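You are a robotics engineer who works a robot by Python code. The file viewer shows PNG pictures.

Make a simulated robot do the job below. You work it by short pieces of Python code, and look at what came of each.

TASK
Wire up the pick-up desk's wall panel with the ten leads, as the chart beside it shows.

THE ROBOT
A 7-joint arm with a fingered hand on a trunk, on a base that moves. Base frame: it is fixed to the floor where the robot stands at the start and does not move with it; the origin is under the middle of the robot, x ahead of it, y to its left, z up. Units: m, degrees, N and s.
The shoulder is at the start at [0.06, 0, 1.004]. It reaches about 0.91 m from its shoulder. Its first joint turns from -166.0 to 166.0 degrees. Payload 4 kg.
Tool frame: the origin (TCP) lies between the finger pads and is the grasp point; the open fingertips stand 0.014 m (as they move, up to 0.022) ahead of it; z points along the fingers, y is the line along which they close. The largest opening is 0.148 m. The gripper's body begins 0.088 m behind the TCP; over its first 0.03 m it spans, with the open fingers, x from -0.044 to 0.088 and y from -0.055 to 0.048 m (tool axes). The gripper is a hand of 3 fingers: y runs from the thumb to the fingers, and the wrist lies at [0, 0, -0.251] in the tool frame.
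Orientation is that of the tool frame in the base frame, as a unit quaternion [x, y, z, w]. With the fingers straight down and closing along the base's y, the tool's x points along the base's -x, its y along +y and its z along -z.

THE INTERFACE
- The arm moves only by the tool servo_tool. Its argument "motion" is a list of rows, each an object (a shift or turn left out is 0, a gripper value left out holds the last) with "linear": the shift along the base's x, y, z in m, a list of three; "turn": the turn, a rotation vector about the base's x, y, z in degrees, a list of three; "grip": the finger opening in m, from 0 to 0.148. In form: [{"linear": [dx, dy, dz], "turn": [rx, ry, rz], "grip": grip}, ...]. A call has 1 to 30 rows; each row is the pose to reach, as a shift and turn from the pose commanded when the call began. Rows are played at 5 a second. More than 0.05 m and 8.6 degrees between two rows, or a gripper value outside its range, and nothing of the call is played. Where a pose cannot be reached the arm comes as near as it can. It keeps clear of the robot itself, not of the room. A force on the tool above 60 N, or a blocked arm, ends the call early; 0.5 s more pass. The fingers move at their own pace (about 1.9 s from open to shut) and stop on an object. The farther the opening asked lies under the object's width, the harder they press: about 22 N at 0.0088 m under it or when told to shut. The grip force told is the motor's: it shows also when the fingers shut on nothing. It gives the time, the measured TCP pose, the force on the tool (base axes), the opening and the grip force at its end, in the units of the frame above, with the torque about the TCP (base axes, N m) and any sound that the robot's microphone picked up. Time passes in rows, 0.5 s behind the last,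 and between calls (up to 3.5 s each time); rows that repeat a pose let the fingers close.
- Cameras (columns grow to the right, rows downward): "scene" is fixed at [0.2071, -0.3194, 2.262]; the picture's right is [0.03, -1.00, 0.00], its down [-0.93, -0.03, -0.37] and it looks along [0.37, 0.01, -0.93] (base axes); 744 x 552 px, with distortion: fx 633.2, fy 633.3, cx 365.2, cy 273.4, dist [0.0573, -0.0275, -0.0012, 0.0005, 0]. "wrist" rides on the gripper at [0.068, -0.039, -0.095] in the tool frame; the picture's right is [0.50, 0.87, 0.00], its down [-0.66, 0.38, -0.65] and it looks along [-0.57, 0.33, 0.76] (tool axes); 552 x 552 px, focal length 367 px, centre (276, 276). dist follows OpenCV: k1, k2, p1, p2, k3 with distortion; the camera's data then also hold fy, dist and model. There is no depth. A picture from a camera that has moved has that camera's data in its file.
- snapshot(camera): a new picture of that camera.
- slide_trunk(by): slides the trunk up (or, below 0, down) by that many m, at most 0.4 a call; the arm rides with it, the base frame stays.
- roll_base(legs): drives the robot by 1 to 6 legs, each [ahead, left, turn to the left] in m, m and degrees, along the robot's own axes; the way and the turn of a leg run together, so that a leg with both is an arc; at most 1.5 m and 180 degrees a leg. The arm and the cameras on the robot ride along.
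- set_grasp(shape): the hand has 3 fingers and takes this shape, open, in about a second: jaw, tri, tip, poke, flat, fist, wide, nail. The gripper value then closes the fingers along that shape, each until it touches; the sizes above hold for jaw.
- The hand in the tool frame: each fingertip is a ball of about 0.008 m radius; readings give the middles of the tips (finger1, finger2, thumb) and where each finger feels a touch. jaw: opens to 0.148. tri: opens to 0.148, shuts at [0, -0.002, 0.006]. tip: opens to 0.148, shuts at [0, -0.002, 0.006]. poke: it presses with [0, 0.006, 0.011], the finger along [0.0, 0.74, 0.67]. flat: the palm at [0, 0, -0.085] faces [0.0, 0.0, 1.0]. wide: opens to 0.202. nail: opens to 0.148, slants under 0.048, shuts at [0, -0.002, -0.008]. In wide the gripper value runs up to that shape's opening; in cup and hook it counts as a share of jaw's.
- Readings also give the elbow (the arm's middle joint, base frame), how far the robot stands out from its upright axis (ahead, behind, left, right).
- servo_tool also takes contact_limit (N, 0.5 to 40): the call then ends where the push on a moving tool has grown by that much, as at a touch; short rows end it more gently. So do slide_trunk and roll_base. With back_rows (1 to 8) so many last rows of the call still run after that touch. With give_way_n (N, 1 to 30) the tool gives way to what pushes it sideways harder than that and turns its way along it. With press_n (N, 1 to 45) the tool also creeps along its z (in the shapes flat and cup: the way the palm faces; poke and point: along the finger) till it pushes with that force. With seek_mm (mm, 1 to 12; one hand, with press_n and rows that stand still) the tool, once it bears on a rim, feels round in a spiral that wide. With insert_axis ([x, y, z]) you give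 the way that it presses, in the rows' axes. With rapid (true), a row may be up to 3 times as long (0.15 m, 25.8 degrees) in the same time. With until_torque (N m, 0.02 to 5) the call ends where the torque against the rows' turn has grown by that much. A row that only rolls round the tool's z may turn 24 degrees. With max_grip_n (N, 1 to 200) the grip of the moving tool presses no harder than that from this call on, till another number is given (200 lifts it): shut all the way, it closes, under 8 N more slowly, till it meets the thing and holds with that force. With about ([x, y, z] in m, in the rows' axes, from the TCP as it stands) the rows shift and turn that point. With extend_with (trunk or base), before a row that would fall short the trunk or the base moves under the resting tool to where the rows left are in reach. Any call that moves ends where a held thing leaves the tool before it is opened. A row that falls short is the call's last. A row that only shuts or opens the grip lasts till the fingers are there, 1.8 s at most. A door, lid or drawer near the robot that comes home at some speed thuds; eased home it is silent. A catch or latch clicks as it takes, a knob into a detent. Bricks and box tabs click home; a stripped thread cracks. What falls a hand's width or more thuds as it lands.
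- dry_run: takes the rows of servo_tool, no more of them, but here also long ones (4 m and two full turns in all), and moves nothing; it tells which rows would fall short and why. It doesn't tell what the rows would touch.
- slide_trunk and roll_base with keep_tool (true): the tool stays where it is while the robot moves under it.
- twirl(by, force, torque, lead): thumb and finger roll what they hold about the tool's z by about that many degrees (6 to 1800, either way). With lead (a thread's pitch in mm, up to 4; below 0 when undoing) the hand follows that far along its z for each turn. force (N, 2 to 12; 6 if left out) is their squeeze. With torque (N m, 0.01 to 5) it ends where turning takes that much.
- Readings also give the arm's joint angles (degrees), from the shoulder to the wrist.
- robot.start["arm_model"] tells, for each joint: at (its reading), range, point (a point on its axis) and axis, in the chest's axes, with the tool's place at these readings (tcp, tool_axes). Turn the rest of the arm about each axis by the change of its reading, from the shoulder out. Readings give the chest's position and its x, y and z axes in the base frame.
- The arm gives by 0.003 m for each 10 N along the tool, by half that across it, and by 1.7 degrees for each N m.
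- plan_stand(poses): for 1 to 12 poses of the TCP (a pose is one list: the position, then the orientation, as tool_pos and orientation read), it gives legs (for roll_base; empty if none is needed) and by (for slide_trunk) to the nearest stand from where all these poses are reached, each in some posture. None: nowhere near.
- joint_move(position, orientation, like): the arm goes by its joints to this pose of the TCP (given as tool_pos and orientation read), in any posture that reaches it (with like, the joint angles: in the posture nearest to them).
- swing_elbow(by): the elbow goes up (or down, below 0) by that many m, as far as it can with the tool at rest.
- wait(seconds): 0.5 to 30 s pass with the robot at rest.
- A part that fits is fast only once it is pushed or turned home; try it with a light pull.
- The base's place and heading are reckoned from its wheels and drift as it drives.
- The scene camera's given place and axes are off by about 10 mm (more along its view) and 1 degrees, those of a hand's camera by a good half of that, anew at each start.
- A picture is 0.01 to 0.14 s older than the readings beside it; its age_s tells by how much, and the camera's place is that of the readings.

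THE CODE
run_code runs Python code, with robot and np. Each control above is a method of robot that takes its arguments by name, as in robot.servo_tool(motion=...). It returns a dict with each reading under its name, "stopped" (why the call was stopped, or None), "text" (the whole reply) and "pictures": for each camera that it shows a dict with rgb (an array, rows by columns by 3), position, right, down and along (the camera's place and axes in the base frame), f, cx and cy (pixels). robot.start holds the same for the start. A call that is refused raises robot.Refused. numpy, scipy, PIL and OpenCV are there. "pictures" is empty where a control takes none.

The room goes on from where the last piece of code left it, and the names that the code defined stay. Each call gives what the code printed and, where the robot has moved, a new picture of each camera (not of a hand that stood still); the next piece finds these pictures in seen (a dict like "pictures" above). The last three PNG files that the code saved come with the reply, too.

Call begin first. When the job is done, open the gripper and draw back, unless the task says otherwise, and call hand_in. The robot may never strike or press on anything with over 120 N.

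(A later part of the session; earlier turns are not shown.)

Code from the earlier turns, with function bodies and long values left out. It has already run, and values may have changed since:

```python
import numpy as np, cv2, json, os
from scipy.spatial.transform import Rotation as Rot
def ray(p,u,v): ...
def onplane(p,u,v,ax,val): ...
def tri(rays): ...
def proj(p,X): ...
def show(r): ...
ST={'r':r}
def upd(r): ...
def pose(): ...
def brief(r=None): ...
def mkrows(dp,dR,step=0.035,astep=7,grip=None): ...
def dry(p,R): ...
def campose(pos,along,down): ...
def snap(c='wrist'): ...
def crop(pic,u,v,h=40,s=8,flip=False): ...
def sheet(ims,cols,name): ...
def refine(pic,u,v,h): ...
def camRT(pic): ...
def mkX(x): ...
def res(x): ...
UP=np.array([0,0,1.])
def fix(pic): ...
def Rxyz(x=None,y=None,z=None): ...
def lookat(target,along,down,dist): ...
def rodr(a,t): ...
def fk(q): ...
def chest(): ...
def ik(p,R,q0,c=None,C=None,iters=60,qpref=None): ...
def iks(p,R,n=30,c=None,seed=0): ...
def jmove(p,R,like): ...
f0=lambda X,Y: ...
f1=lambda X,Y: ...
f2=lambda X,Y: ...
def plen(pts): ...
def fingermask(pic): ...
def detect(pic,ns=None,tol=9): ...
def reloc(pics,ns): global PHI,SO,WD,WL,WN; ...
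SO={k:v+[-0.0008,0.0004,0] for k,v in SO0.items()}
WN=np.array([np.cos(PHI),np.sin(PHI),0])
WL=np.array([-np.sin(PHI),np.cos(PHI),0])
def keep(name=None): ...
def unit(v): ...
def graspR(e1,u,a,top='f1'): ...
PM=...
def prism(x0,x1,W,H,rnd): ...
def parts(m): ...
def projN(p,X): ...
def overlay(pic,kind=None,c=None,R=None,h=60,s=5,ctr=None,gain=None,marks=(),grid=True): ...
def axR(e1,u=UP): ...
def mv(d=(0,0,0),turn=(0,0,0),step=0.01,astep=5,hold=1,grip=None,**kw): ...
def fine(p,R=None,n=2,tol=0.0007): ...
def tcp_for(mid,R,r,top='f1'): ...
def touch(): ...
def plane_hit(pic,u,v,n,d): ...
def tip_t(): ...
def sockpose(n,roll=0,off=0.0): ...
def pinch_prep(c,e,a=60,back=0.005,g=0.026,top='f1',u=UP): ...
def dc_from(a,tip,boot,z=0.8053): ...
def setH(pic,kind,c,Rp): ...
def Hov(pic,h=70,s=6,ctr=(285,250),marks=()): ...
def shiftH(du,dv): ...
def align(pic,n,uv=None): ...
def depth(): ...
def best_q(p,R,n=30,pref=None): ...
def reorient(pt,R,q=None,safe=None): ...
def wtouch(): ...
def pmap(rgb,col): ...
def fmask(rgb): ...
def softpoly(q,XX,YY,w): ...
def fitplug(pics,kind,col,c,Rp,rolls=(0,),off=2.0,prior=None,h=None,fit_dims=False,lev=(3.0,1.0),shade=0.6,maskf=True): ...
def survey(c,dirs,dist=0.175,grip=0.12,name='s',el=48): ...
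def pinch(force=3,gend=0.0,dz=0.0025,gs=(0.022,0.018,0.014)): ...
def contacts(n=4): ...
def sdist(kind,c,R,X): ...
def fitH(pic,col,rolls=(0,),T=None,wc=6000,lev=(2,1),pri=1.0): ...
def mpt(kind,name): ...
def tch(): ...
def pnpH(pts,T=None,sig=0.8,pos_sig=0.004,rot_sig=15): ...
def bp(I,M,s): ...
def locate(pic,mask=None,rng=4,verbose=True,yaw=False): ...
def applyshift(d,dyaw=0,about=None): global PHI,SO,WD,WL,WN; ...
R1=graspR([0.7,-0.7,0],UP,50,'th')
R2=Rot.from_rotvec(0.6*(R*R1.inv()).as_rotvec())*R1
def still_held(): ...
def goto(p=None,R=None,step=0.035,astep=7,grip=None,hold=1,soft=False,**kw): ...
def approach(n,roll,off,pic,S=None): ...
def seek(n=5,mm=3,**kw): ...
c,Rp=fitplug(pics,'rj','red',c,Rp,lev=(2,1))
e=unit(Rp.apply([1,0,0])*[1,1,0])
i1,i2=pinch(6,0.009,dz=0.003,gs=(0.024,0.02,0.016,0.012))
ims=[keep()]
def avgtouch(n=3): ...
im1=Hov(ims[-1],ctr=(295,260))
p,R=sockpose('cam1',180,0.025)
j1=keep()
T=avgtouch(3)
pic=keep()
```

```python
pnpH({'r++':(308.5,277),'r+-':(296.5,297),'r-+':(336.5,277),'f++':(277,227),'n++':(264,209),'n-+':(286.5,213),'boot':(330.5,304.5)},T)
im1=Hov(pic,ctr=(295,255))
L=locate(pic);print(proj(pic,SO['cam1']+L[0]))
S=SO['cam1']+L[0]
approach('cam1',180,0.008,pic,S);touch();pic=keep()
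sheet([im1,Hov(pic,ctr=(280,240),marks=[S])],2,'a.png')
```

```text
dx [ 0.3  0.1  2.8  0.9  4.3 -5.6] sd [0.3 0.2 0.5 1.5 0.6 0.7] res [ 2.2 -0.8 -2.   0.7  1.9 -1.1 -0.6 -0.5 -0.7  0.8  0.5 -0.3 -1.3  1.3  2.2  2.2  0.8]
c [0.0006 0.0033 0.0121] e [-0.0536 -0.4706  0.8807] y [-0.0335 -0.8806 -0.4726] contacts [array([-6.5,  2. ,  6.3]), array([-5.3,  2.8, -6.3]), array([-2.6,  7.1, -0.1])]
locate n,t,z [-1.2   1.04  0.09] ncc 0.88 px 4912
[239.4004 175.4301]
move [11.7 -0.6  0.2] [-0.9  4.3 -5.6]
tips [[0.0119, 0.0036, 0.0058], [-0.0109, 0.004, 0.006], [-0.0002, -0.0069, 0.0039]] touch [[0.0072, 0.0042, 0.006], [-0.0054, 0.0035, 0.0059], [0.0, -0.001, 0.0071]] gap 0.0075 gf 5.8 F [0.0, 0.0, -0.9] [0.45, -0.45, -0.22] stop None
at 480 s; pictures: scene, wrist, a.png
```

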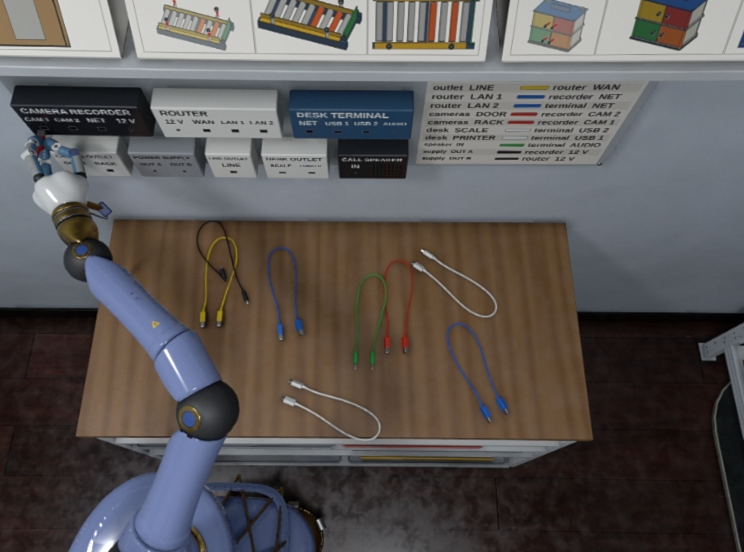

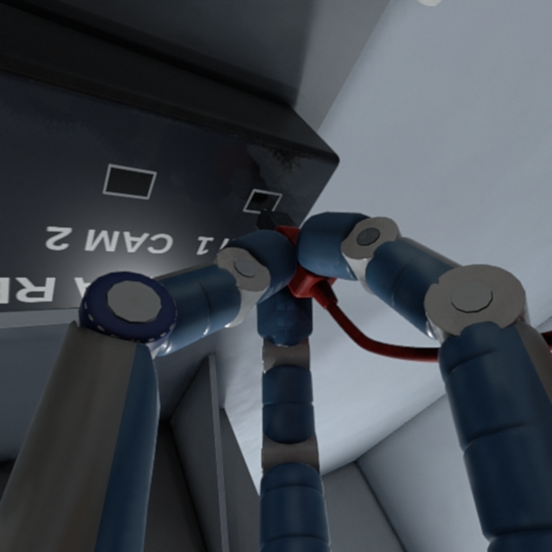

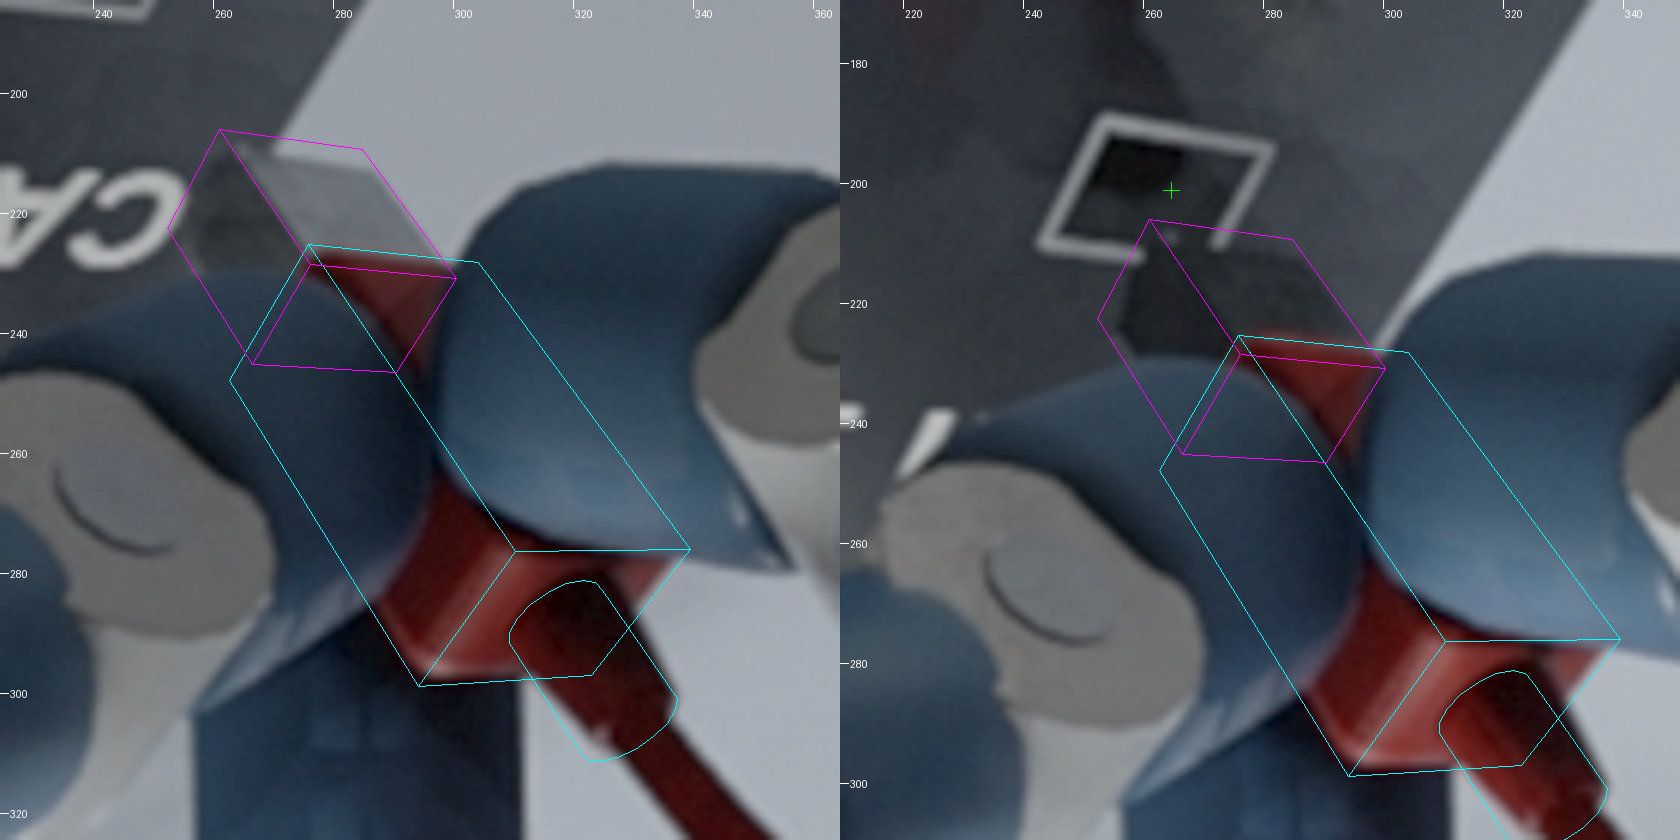

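```python
S2=plane_hit(pic,262.2,201.8,WN,S@WN);d=S2-S;print(d@WL,d[2])
def depth(S=None):
    pic=keep();T=pic['tp']+pic['tR'].apply(tip_t());S=ST.get('S') if S is None else S;d=T-S
    print('tip n,t,z mm',round(d@WN*1000,1),round(d@WL*1000,1),round(d[2]*1000,1));return pic
ST['S']=S2
lat=S2-(pic['tp']+pic['tR'].apply(tip_t()));lat-=WN*(lat@WN)
mv(lat+WN*0.003,hold=1);j1=depth()
r=mv(WN*0.014,step=0.001,contact_limit=3);touch();pic=depth()
sheet([Hov(i,h=50,s=8,ctr=(280,225)) for i in (j1,pic)],2,'a.png')
```

```text
-0.001028998685521554 0.00046032582264210475
tip n,t,z mm -6.1 0.7 -1.2
tips [[0.0123, 0.0033, 0.0061], [-0.0109, 0.004, 0.006], [-0.0002, -0.0069, 0.0039]] touch [[0.0076, 0.0044, 0.0062], [-0.0058, 0.0027, 0.0062], [0.0, -0.0015, 0.0062]] gap 0.0075 gf 6.3 F [-0.8, -0.5, -0.1] None stop stopped in row 11: the force on the tool changed by as much as was asked; the commanded pose now lies on the row's line, as far along as the tool got
tip n,t,z mm 1.8 -0.5 0.0
at 483 s; pictures: scene, wrist, a.png
```

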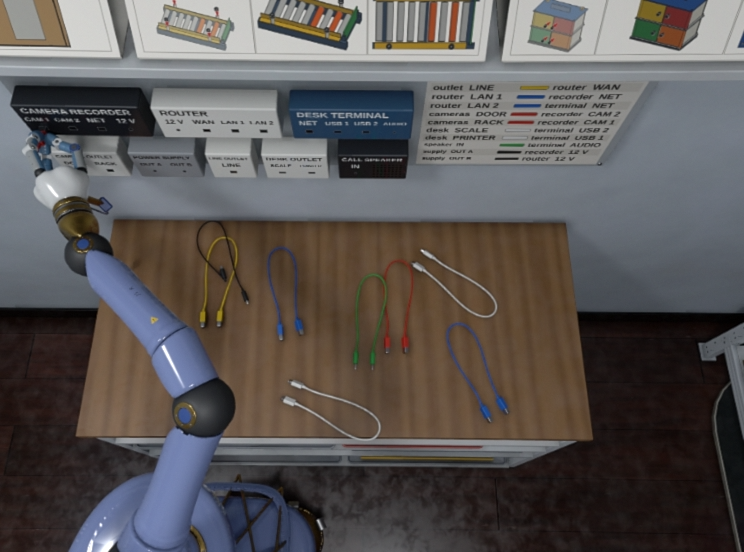

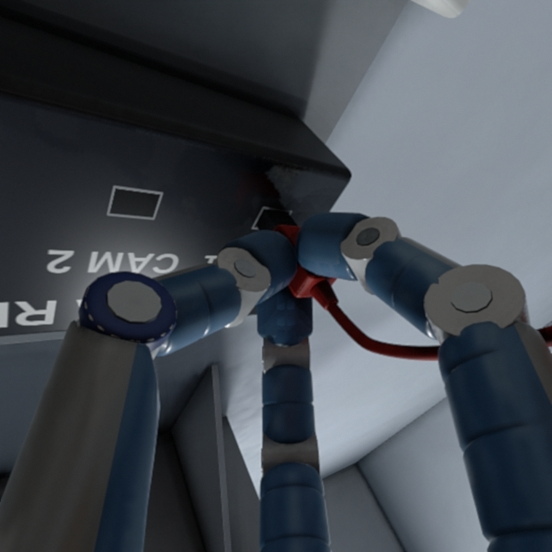

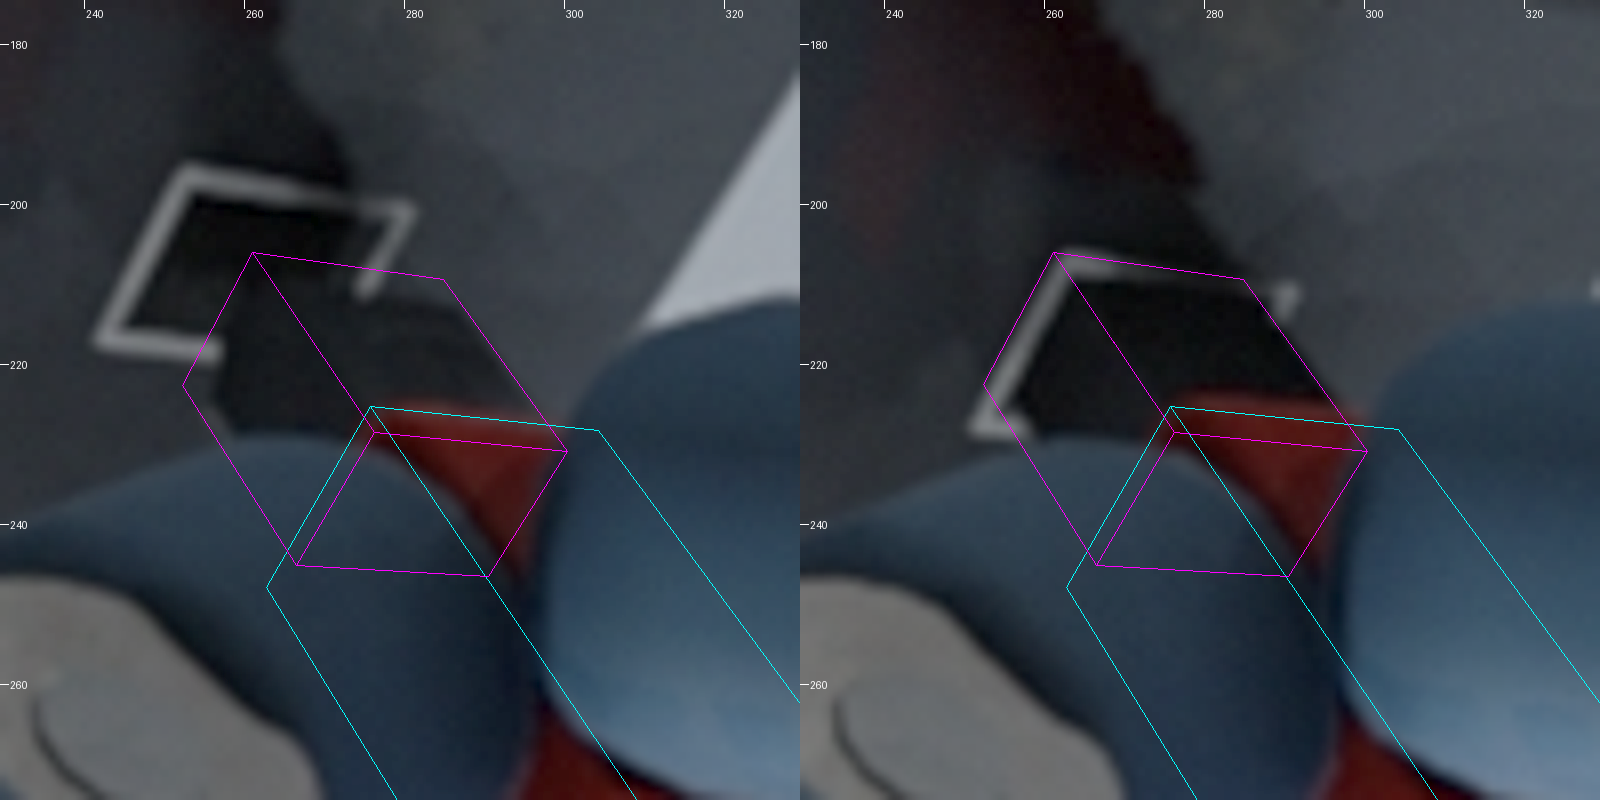

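```python
def F():
    r=ST['r'];f=np.array(r.get('mean force') or r['contact_force']);return np.array([f@WN,f@WL,f[2]]).round(1)
upd(robot.servo_tool(motion=[{'grip':0.0}]*2,max_grip_n=20));touch();ims=[]
for k in range(5):
    r=mv(WN*0.002,hold=2);print(k,F(),r['gripper_force'],r['torque'],r['stopped'],[l for l in r['text'].split('\n') if 'heard' in l],end=' ');ims.append(depth())
    if F()[0]<-14: break
touch()
sheet([overlay(i,h=60,s=3,ctr=(295,250),gain=0.55) for i in ims],5,'a.png')
```

```text
tips [[0.0108, 0.0031, 0.0054], [-0.0109, 0.0036, 0.0048], [-0.0001, -0.0051, 0.0026]] touch [[0.0068, 0.0036, 0.0046], [-0.0053, 0.0023, 0.0055], [0.0001, -0.0005, 0.0048]] gap 0.007 gf 20.4 F [0.5, -0.2, 0.0] [-0.4, -0.85, -0.28] stop None
0 [-2.4 -0.2 -0.5] 20.1 [0.0, 0.04, -0.03] None [] tip n,t,z mm 1.8 0.3 0.2
1 [-3.3 -0.2 -0.2] 20.0 [0.03, 0.02, 0.03] None [] tip n,t,z mm 5.0 -1.0 0.6
2 [-4.1 -0.9 -0.3] 19.8 [-0.02, -0.01, -0.01] None [] tip n,t,z mm 5.8 0.2 0.5
3 [-6.5 -1.3 -0.6] 19.5 [-0.02, 0.03, 0.06] None [] tip n,t,z mm 7.0 -0.3 0.7
4 [-8.5 -2.2 -1.6] 20.1 [-0.02, 0.04, 0.04] None [] tip n,t,z mm 7.9 0.1 0.8
tips [[0.0108, 0.0031, 0.0054], [-0.0109, 0.0036, 0.0048], [0.0003, -0.0046, 0.0022]] touch [[0.0068, 0.0025, 0.0055], [-0.0049, 0.0036, 0.0055], [-0.0005, -0.0007, 0.0052]] gap 0.0076 gf 20.1 F [-9.1, -0.8, -0.8] [-8.41, -2.62, -1.61] stop None
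at 488 s; pictures: scene, wrist, a.png
```

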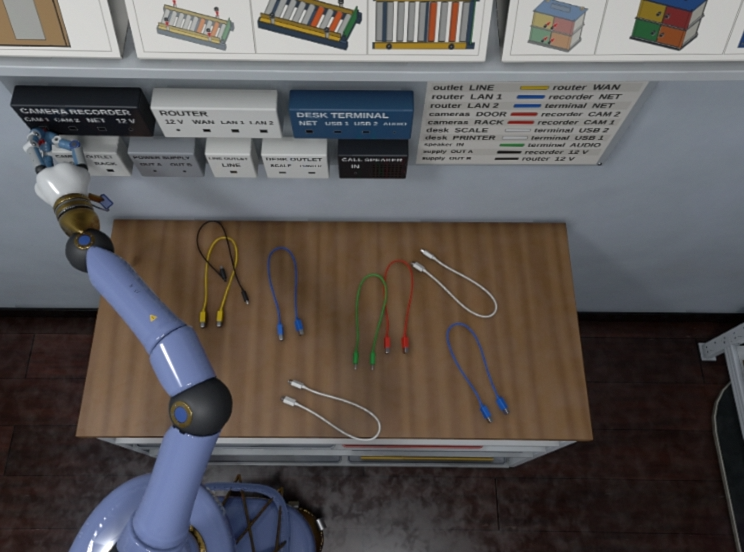

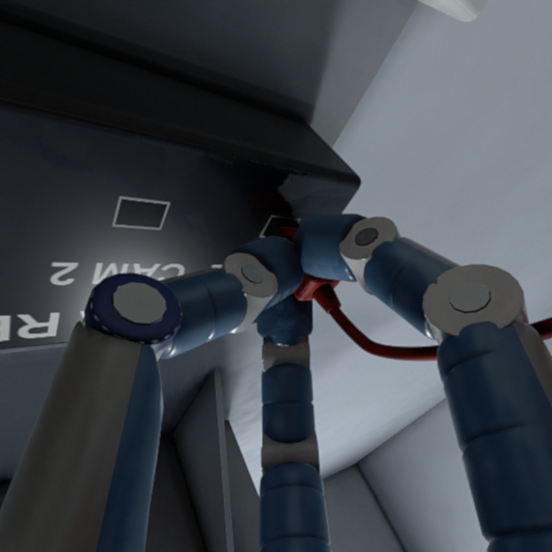

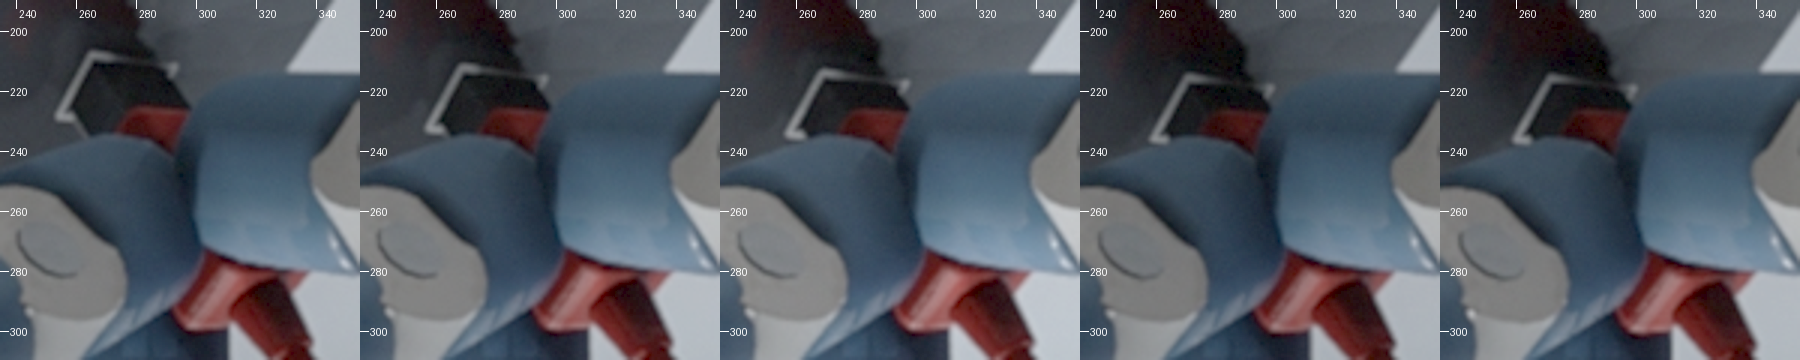

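```python
def heard(): return [l for l in ST['r']['text'].split('\n') if 'heard' in l]
ims=[]
for k in range(5):
    f=F();lat=np.clip((WL*f[1]+UP*f[2])*0.0003,-0.001,0.001)
    r=mv(WN*0.002+lat,hold=2);print(k,F(),r['gripper_force'],r['stopped'],heard(),end=' ');ims.append(depth())
    if F()[0]<-17 or heard(): break
touch()
sheet([overlay(i,h=60,s=3,ctr=(295,250),gain=0.55) for i in ims],5,'a.png')
```

```text
0 [-11.3  -2.2   0.1] 20.5 None [] tip n,t,z mm 8.9 -1.5 1.2
1 [-9.1 -1.2 -0.6] 20.3 None ['heard: snap'] tip n,t,z mm 12.1 -1.9 0.7
tips [[0.0108, 0.0031, 0.0054], [-0.0109, 0.0036, 0.0048], [0.0003, -0.0039, 0.0021]] touch [[0.0073, 0.0029, 0.0048], [-0.0044, 0.0029, 0.0052], [0.0002, 0.0003, 0.004]] gap 0.0076 gf 20.3 F [-9.6, -2.2, 0.3] [-9.04, -1.65, -0.64] stop None
>> heard: snap
at 489 s; pictures: scene, wrist, a.png
```

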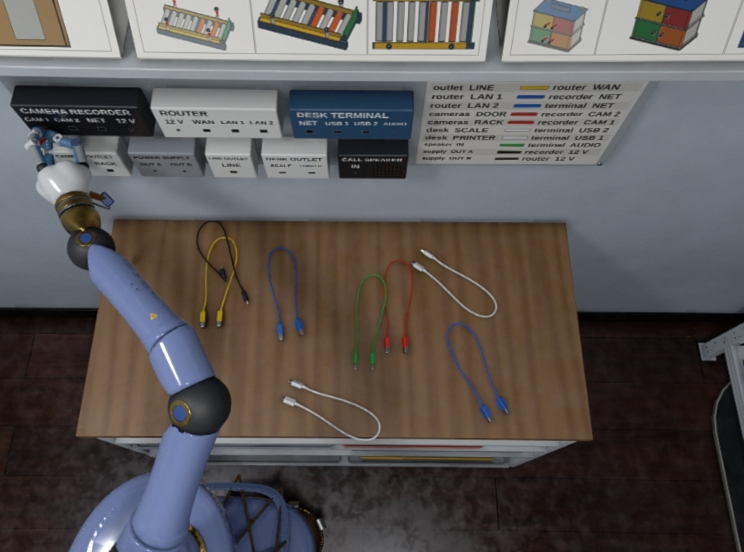

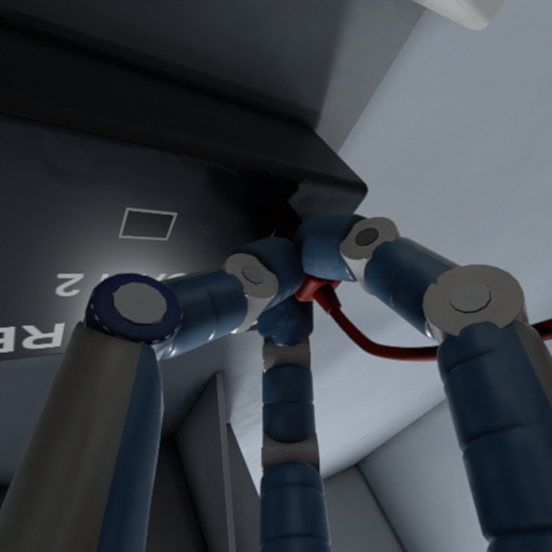

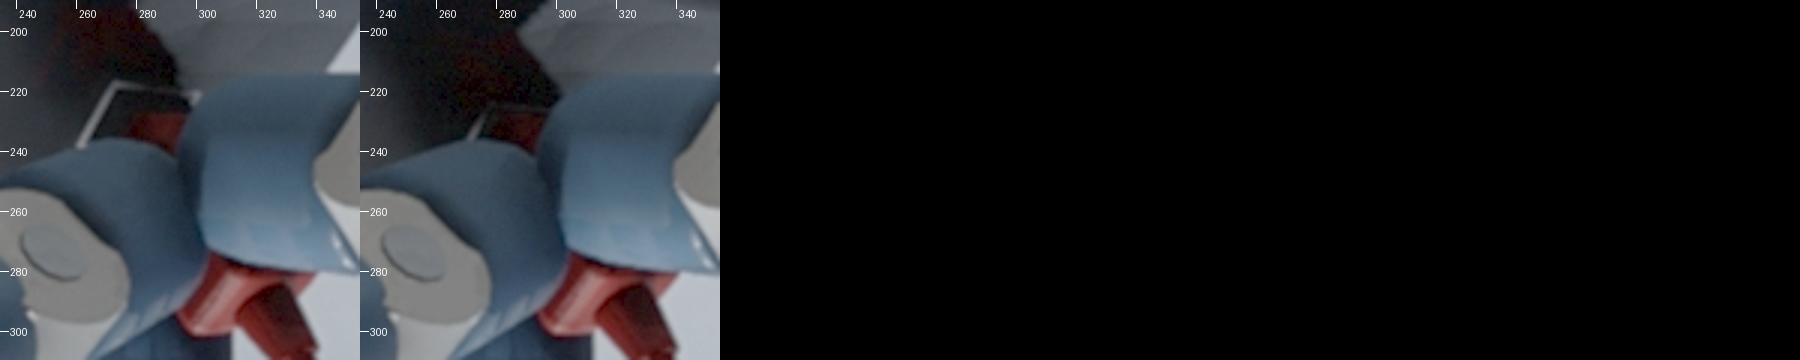

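```python
r=mv(WN*0.0015,hold=2);print(F(),heard());depth()
r=mv(-WN*0.004,step=0.002,hold=2);print(F(),heard());depth()
r=mv(-WN*0.002,step=0.001,hold=2);print('pull',F(),heard());depth()
r=mv(WN*0.002,step=0.001,hold=1);print(F())
upd(robot.servo_tool(motion=[{'grip':0.03}]*3,max_grip_n=200));touch();j1=keep()
zt=pose()[1].apply([0,0,1])
mv(-zt*0.03,step=0.01);j2=keep()
mv(-zt*0.04-WN*0.03,step=0.02,grip=0.06);j3=keep()
sheet([overlay(i,h=100,s=3,ctr=proj(i,S2-WN*0.02),gain=0.55) for i in (j1,j2,j3)],3,'a.png')
```

```text
[-10.1  -1.   -0.1] []
tip n,t,z mm 13.2 -1.9 0.8
[-2.5 -0.5 -0. ] []
tip n,t,z mm 12.4 -1.3 -0.4
pull [1.4 0.3 1.8] []
tip n,t,z mm 12.6 -1.7 -0.7
[-1.4  1.   0.6]
tips [[0.0204, 0.0113, 0.0057], [-0.0204, 0.0119, 0.006], [-0.0008, -0.0213, 0.0044]] touch [None, None, [-0.0048, -0.0214, 0.0145]] gap 0.0294 gf 0.0 F [-7.6, 1.9, -0.7] [-3.29, 1.02, -0.1] stop None
at 496 s; pictures: scene, wrist, a.png
```

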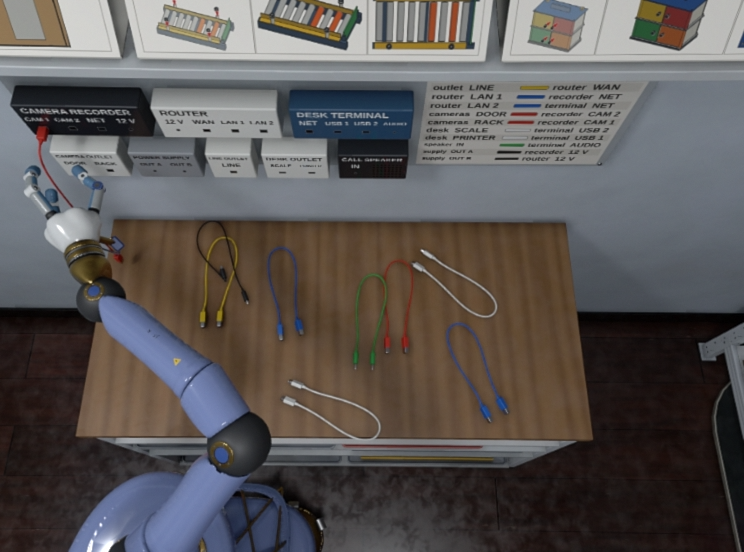

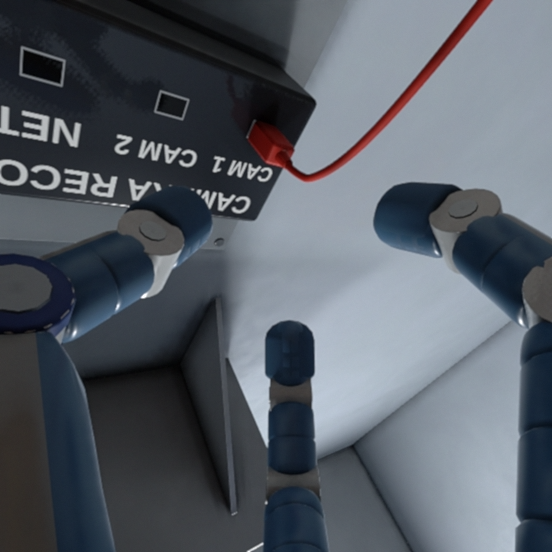

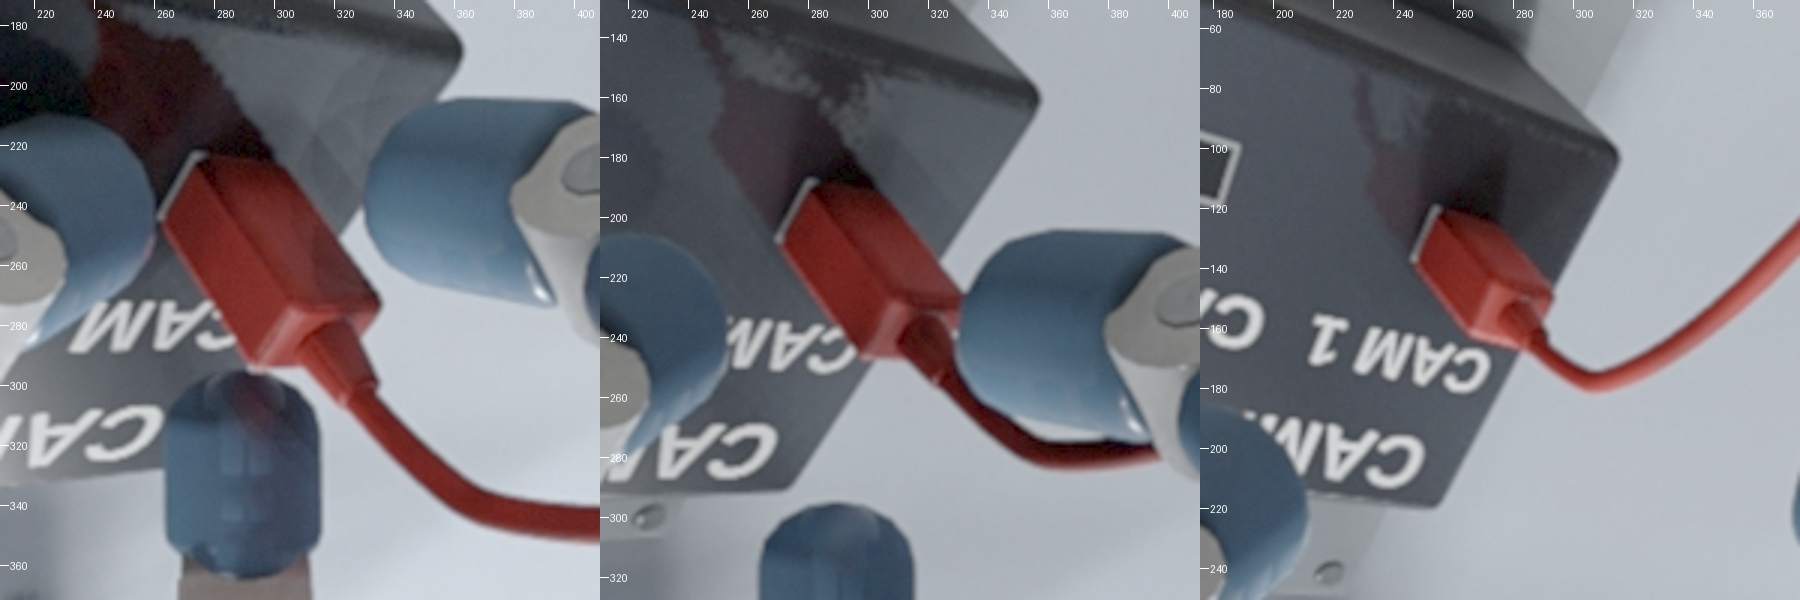

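```python
DONE={'cam1':'red A'}
applyshift(WN*-0.001+WL*0.0003+UP*0.0005)
sc=snap('scene');print(onplane(sc,117,257,2,0.83))
c0=onplane(sc,117,257,2,0.83)+[-0.01,0.015,0]
goto(pose()[0]+[-0.08,-0.06,-0.03])
p,R=lookat(c0,[0.9,0.1,-0.42],[0,0,1],0.24)
reorient(p,R,[-15,55,0,70,0,30,-50],safe=[0.58,0.18,1.05])
pics=survey(c0,[(10,25),(55,25),(-25,28)],dist=0.23,grip=0.10);brief()
sheet([overlay(p_,ctr=(276,276),h=100,s=3) for p_ in pics],3,'a.png')
```

```text
[0.7967 0.3068 0.83  ]
goto err 0.0093 0.2 [71.2, 99.5, 100.0, 146.9, -161.6, 47.0, -16.9]
J [-15.0, 6.6, -0.1, 111.2, -5.9, 38.5, -47.4] None
stop None pos [0.7018, 0.3683, 0.8815] q [0.453, 0.873, 0.005, 0.183] F [-0.3, 0.7, -0.6] gap 0.0983 gf 0.2 J [-39.9, 57.6, -14.0, 58.1, -7.7, 54.4, 2.5]
at 513 s; pictures: scene, wrist, a.png
```

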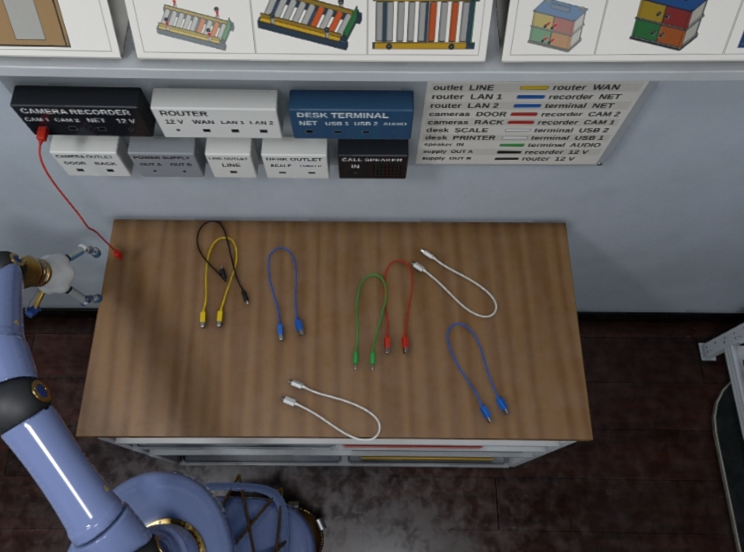

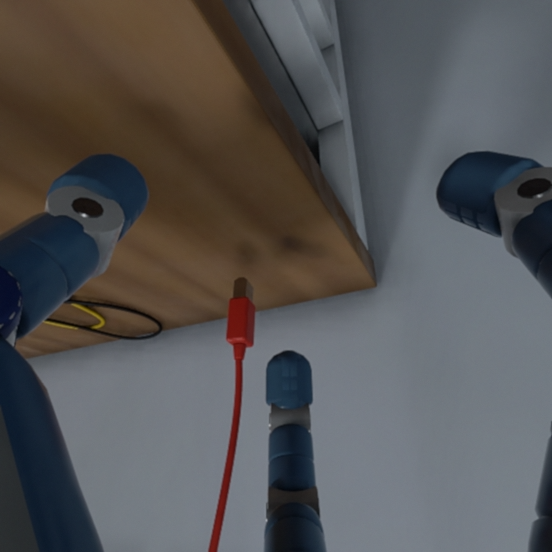

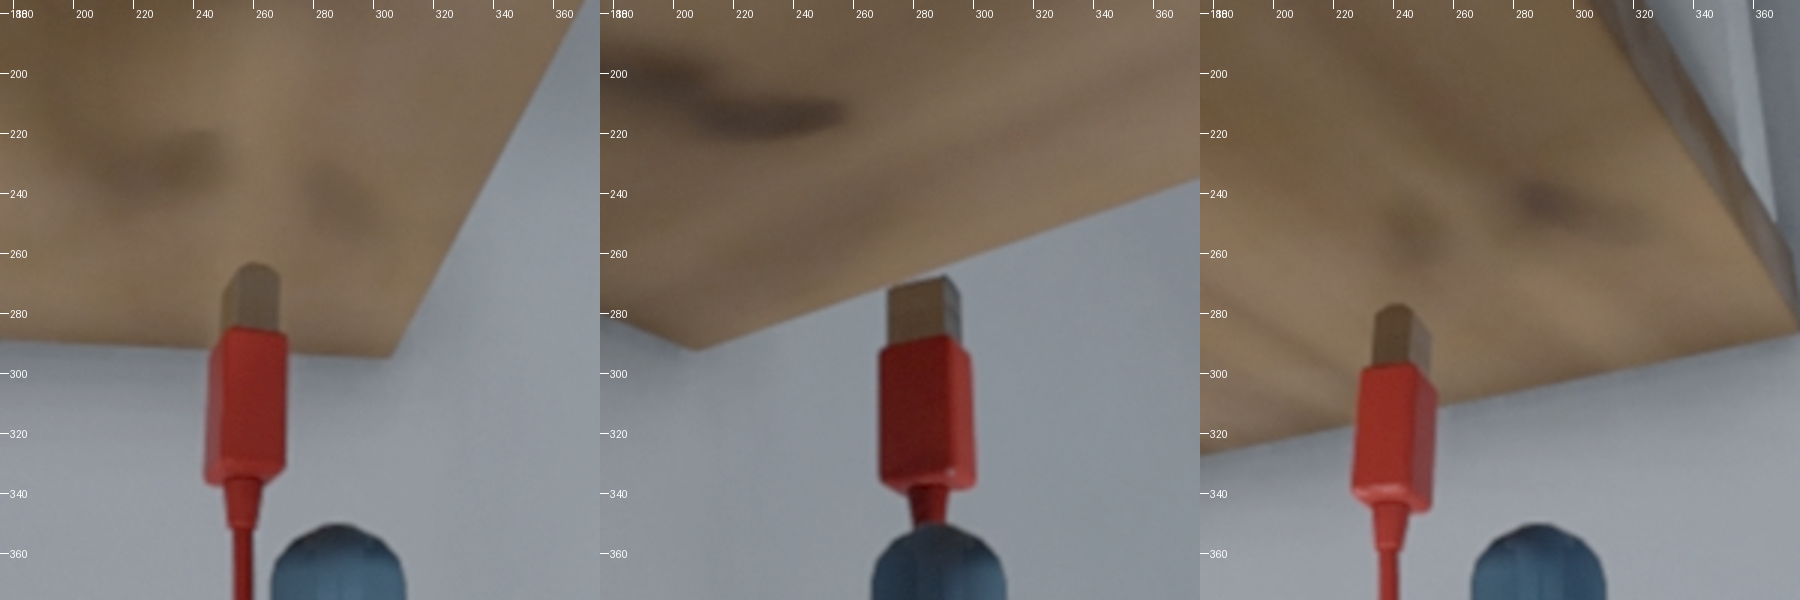

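```python
c1,er=tri([ray(p_,*uv) for p_,uv in zip(pics,[(257.5,309),(284.5,313),(241.5,320)])]);print(c1,er)
c,Rp=fitplug(pics,'rj','red',c1,axR([0,0,-1],[1,0,0]),rolls=(30,75,120,165),off=0.6,lev=(2,1))
print('y',Rp.apply([0,1,0]),'z',Rp.apply([0,0,1]))
sheet([overlay(p_,'rj',c,Rp) for p_ in pics],3,'a.png')
```

```text
[0.7716 0.308  0.8604] [0.001049430701977956, 0.0006190781400722904, 0.0004450008248270923]
fit c [0.7717 0.3078 0.8613] e [ 0.0131  0.0083 -0.9999] roll 131.6 off [ 0.2 -0.2  0.3  0.  -0.5  0.5] costs [(139, 132), (139, 132), (280, -144), (281, 36)]
y [ 0.9867 -0.1622  0.0115] z [-0.1621 -0.9867 -0.0103]
at 513 s; pictures: a.png
```

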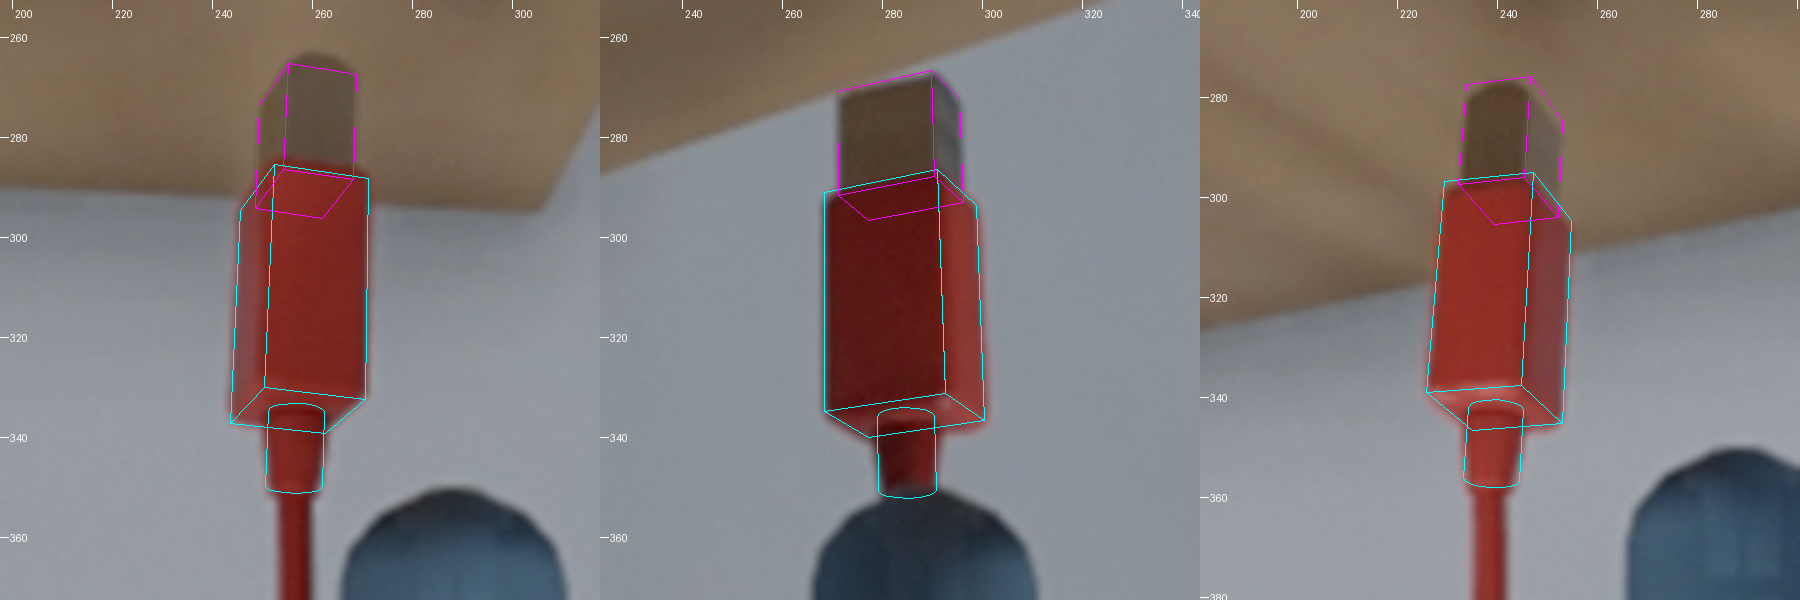

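```python
PM['rj']['Ln']=0.0135
def azv(a): return np.array([np.cos(np.radians(a)),np.sin(np.radians(a)),0])
def dangle_pose(c,Rp,u,top,a=58,back=0.004):
    e=Rp.apply([1,0,0]);R=graspR(e,u,a,top);return c-e*back-R.apply([0,0,0.005]),R
def lean_opts(Rp):
    e=Rp.apply([1,0,0]);z=Rp.apply([0,0,1]);return [Rot.from_rotvec(e*np.radians(60*k)).apply(z) for k in range(6)]
for u in lean_opts(Rp): print(np.degrees(np.arctan2(u[1],u[0])).round(),end=' ')
u=min(lean_opts(Rp),key=lambda u:-u@azv(-160))
pg,Rg=dangle_pose(c,Rp,u,'f1');print(pg,[(round(m),q.round()) for m,q,P in iks(pg,Rg,12)[:3]])
ppre=pg+unit(u*[1,1,0])*0.07+[0,0,0.01]
goto(pose()[0]+[-0.03,-0.03,0.05])
print(dry(ppre+[0,0,0.03],Rg))
goto(ppre+[0,0,0.03],Rg,grip=0.05);goto(ppre,Rg);brief();j1=keep()
goto(pg+unit(u*[1,1,0])*0.012,Rg,step=0.012,hold=2);fine(pg,Rg,n=1);mv(hold=3);j2=keep();touch()
sheet([overlay(i,'rj',c,Rp,h=80,s=5) for i in (j1,j2)],2,'a.png')
```

```text
-99.0 -159.0 141.0 81.0 21.0 -39.0 [0.7691 0.3068 0.8695] [(66, array([ -12.,   52.,   12.,   77.,  -22.,   20., -105.])), (66, array([ -10.,   52.,   14.,   77.,  -26.,   20., -102.])), (61, array([  3.,  57.,  39.,  77., -62.,  30., -80.]))]
every row is in reach
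fingertips at the last pose, as now bent (base frame): [[0.66, 0.269, 0.873], [0.711, 0.342, 0.921], [0.746, 0.248, 0.92]]
stop None pos [0.704, 0.2815, 0.8788] q [-0.411, 0.867, -0.023, 0.282] F [0.0, -0.1, 0.6] gap 0.0515 gf 0.1 J [-8.3, 41.1, 15.0, 96.8, -39.0, 12.6, -87.5]
tips [[0.0279, 0.0162, 0.0055], [-0.0274, 0.016, 0.0054], [0.0001, -0.0333, 0.0066]] touch None gap 0.0515 gf 0.1 F [-0.2, 1.0, 0.2] [0.1, 0.07, -0.15] stop None
at 521 s; pictures: scene, wrist, a.png
```

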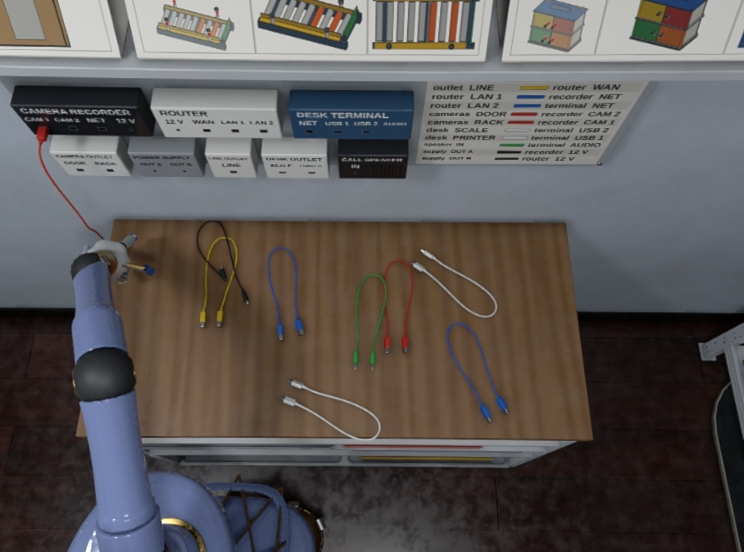

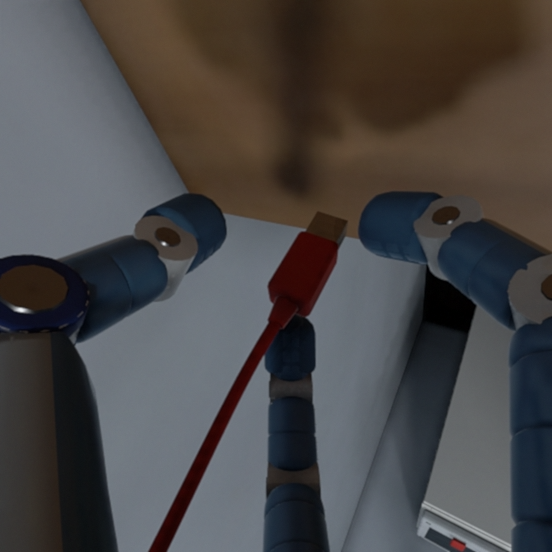

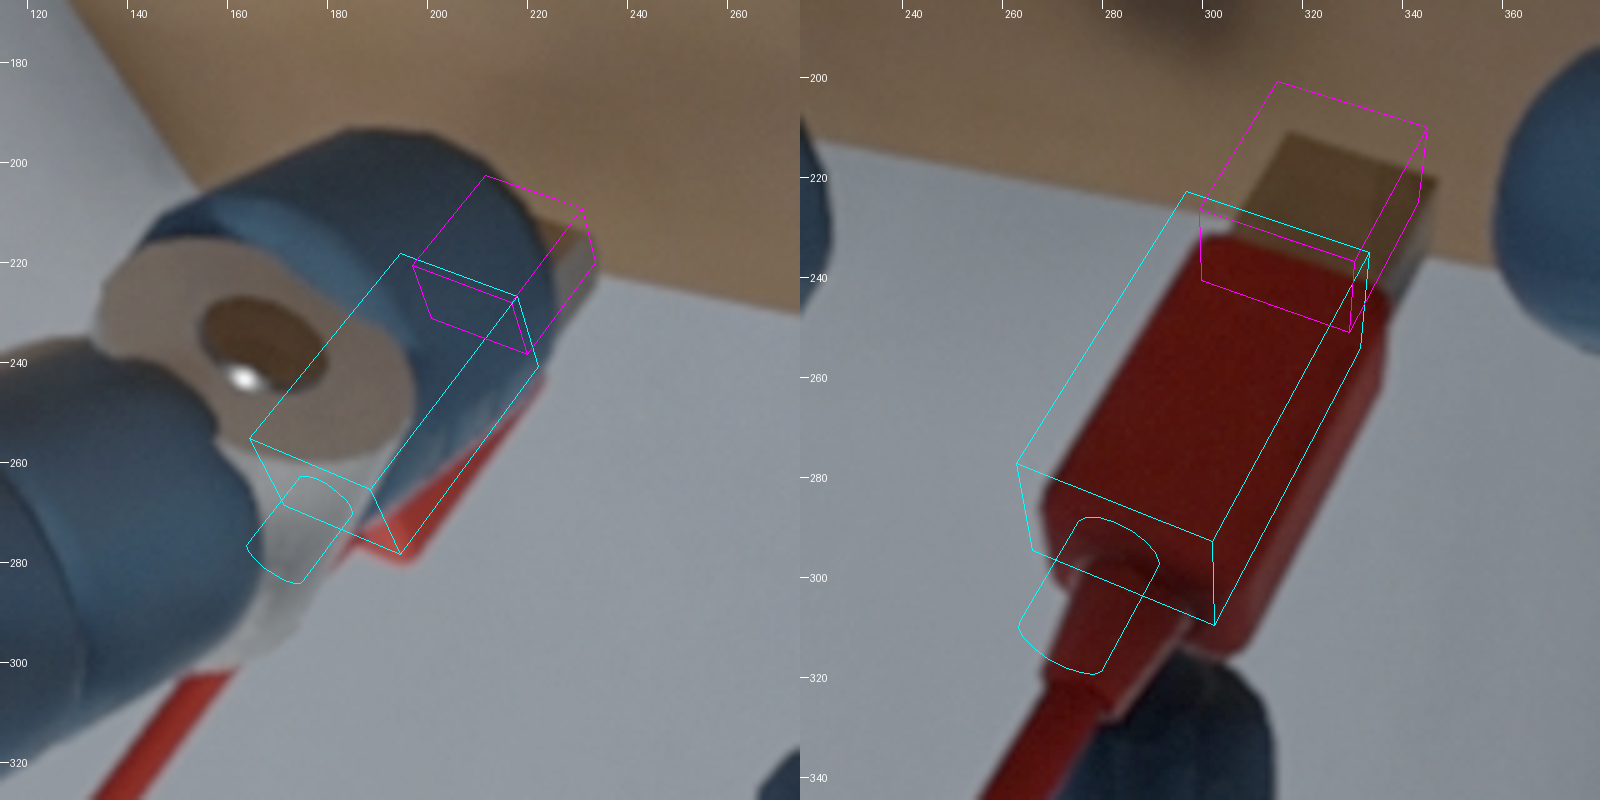

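```python
def pxmove(pic,du,dv,X):
    z=(X-pic['position'])@pic['along'];return (pic['right']*du+pic['down']*dv)*z/367
d=pxmove(j2,4.5,7.5,c);c=c+d;mv(d,hold=2)
upd(robot.servo_tool(motion=[{'grip':g} for g in (0.04,0.032,0.027,0.022,0.018,0.014)]+[{'grip':0.0}]*5,max_grip_n=12));touch();j1=keep()
upd(robot.wait(seconds=4));touch();pic=keep();setH(j1,'rj',c,Rp)
sheet([overlay(i,ctr=(295,260),h=65,s=6) for i in (j1,pic)],2,'a.png')
```

```text
tips [[0.0089, 0.0047, 0.0034], [-0.0092, 0.0054, 0.0037], [0.0003, -0.0157, 0.0052]] touch [[0.0038, 0.0047, 0.0065], [-0.0077, 0.0018, 0.0041], [-0.0021, -0.0098, 0.0048]] gap 0.0167 gf 11.4 F [-0.2, 0.6, 0.4] [-0.03, -0.02, -0.02] stop None
tips [[0.0082, 0.0038, 0.0029], [-0.0105, 0.0048, 0.0045], [0.0003, -0.0157, 0.0052]] touch [[0.0039, 0.0018, 0.0063], [-0.0078, -0.0001, 0.0038], [-0.0026, -0.0099, 0.0049]] gap 0.0165 gf 11.6 F [-0.6, 0.5, 0.1] [-0.03, -0.04, 0.08] stop None
at 531 s; pictures: scene, wrist, a.png
```

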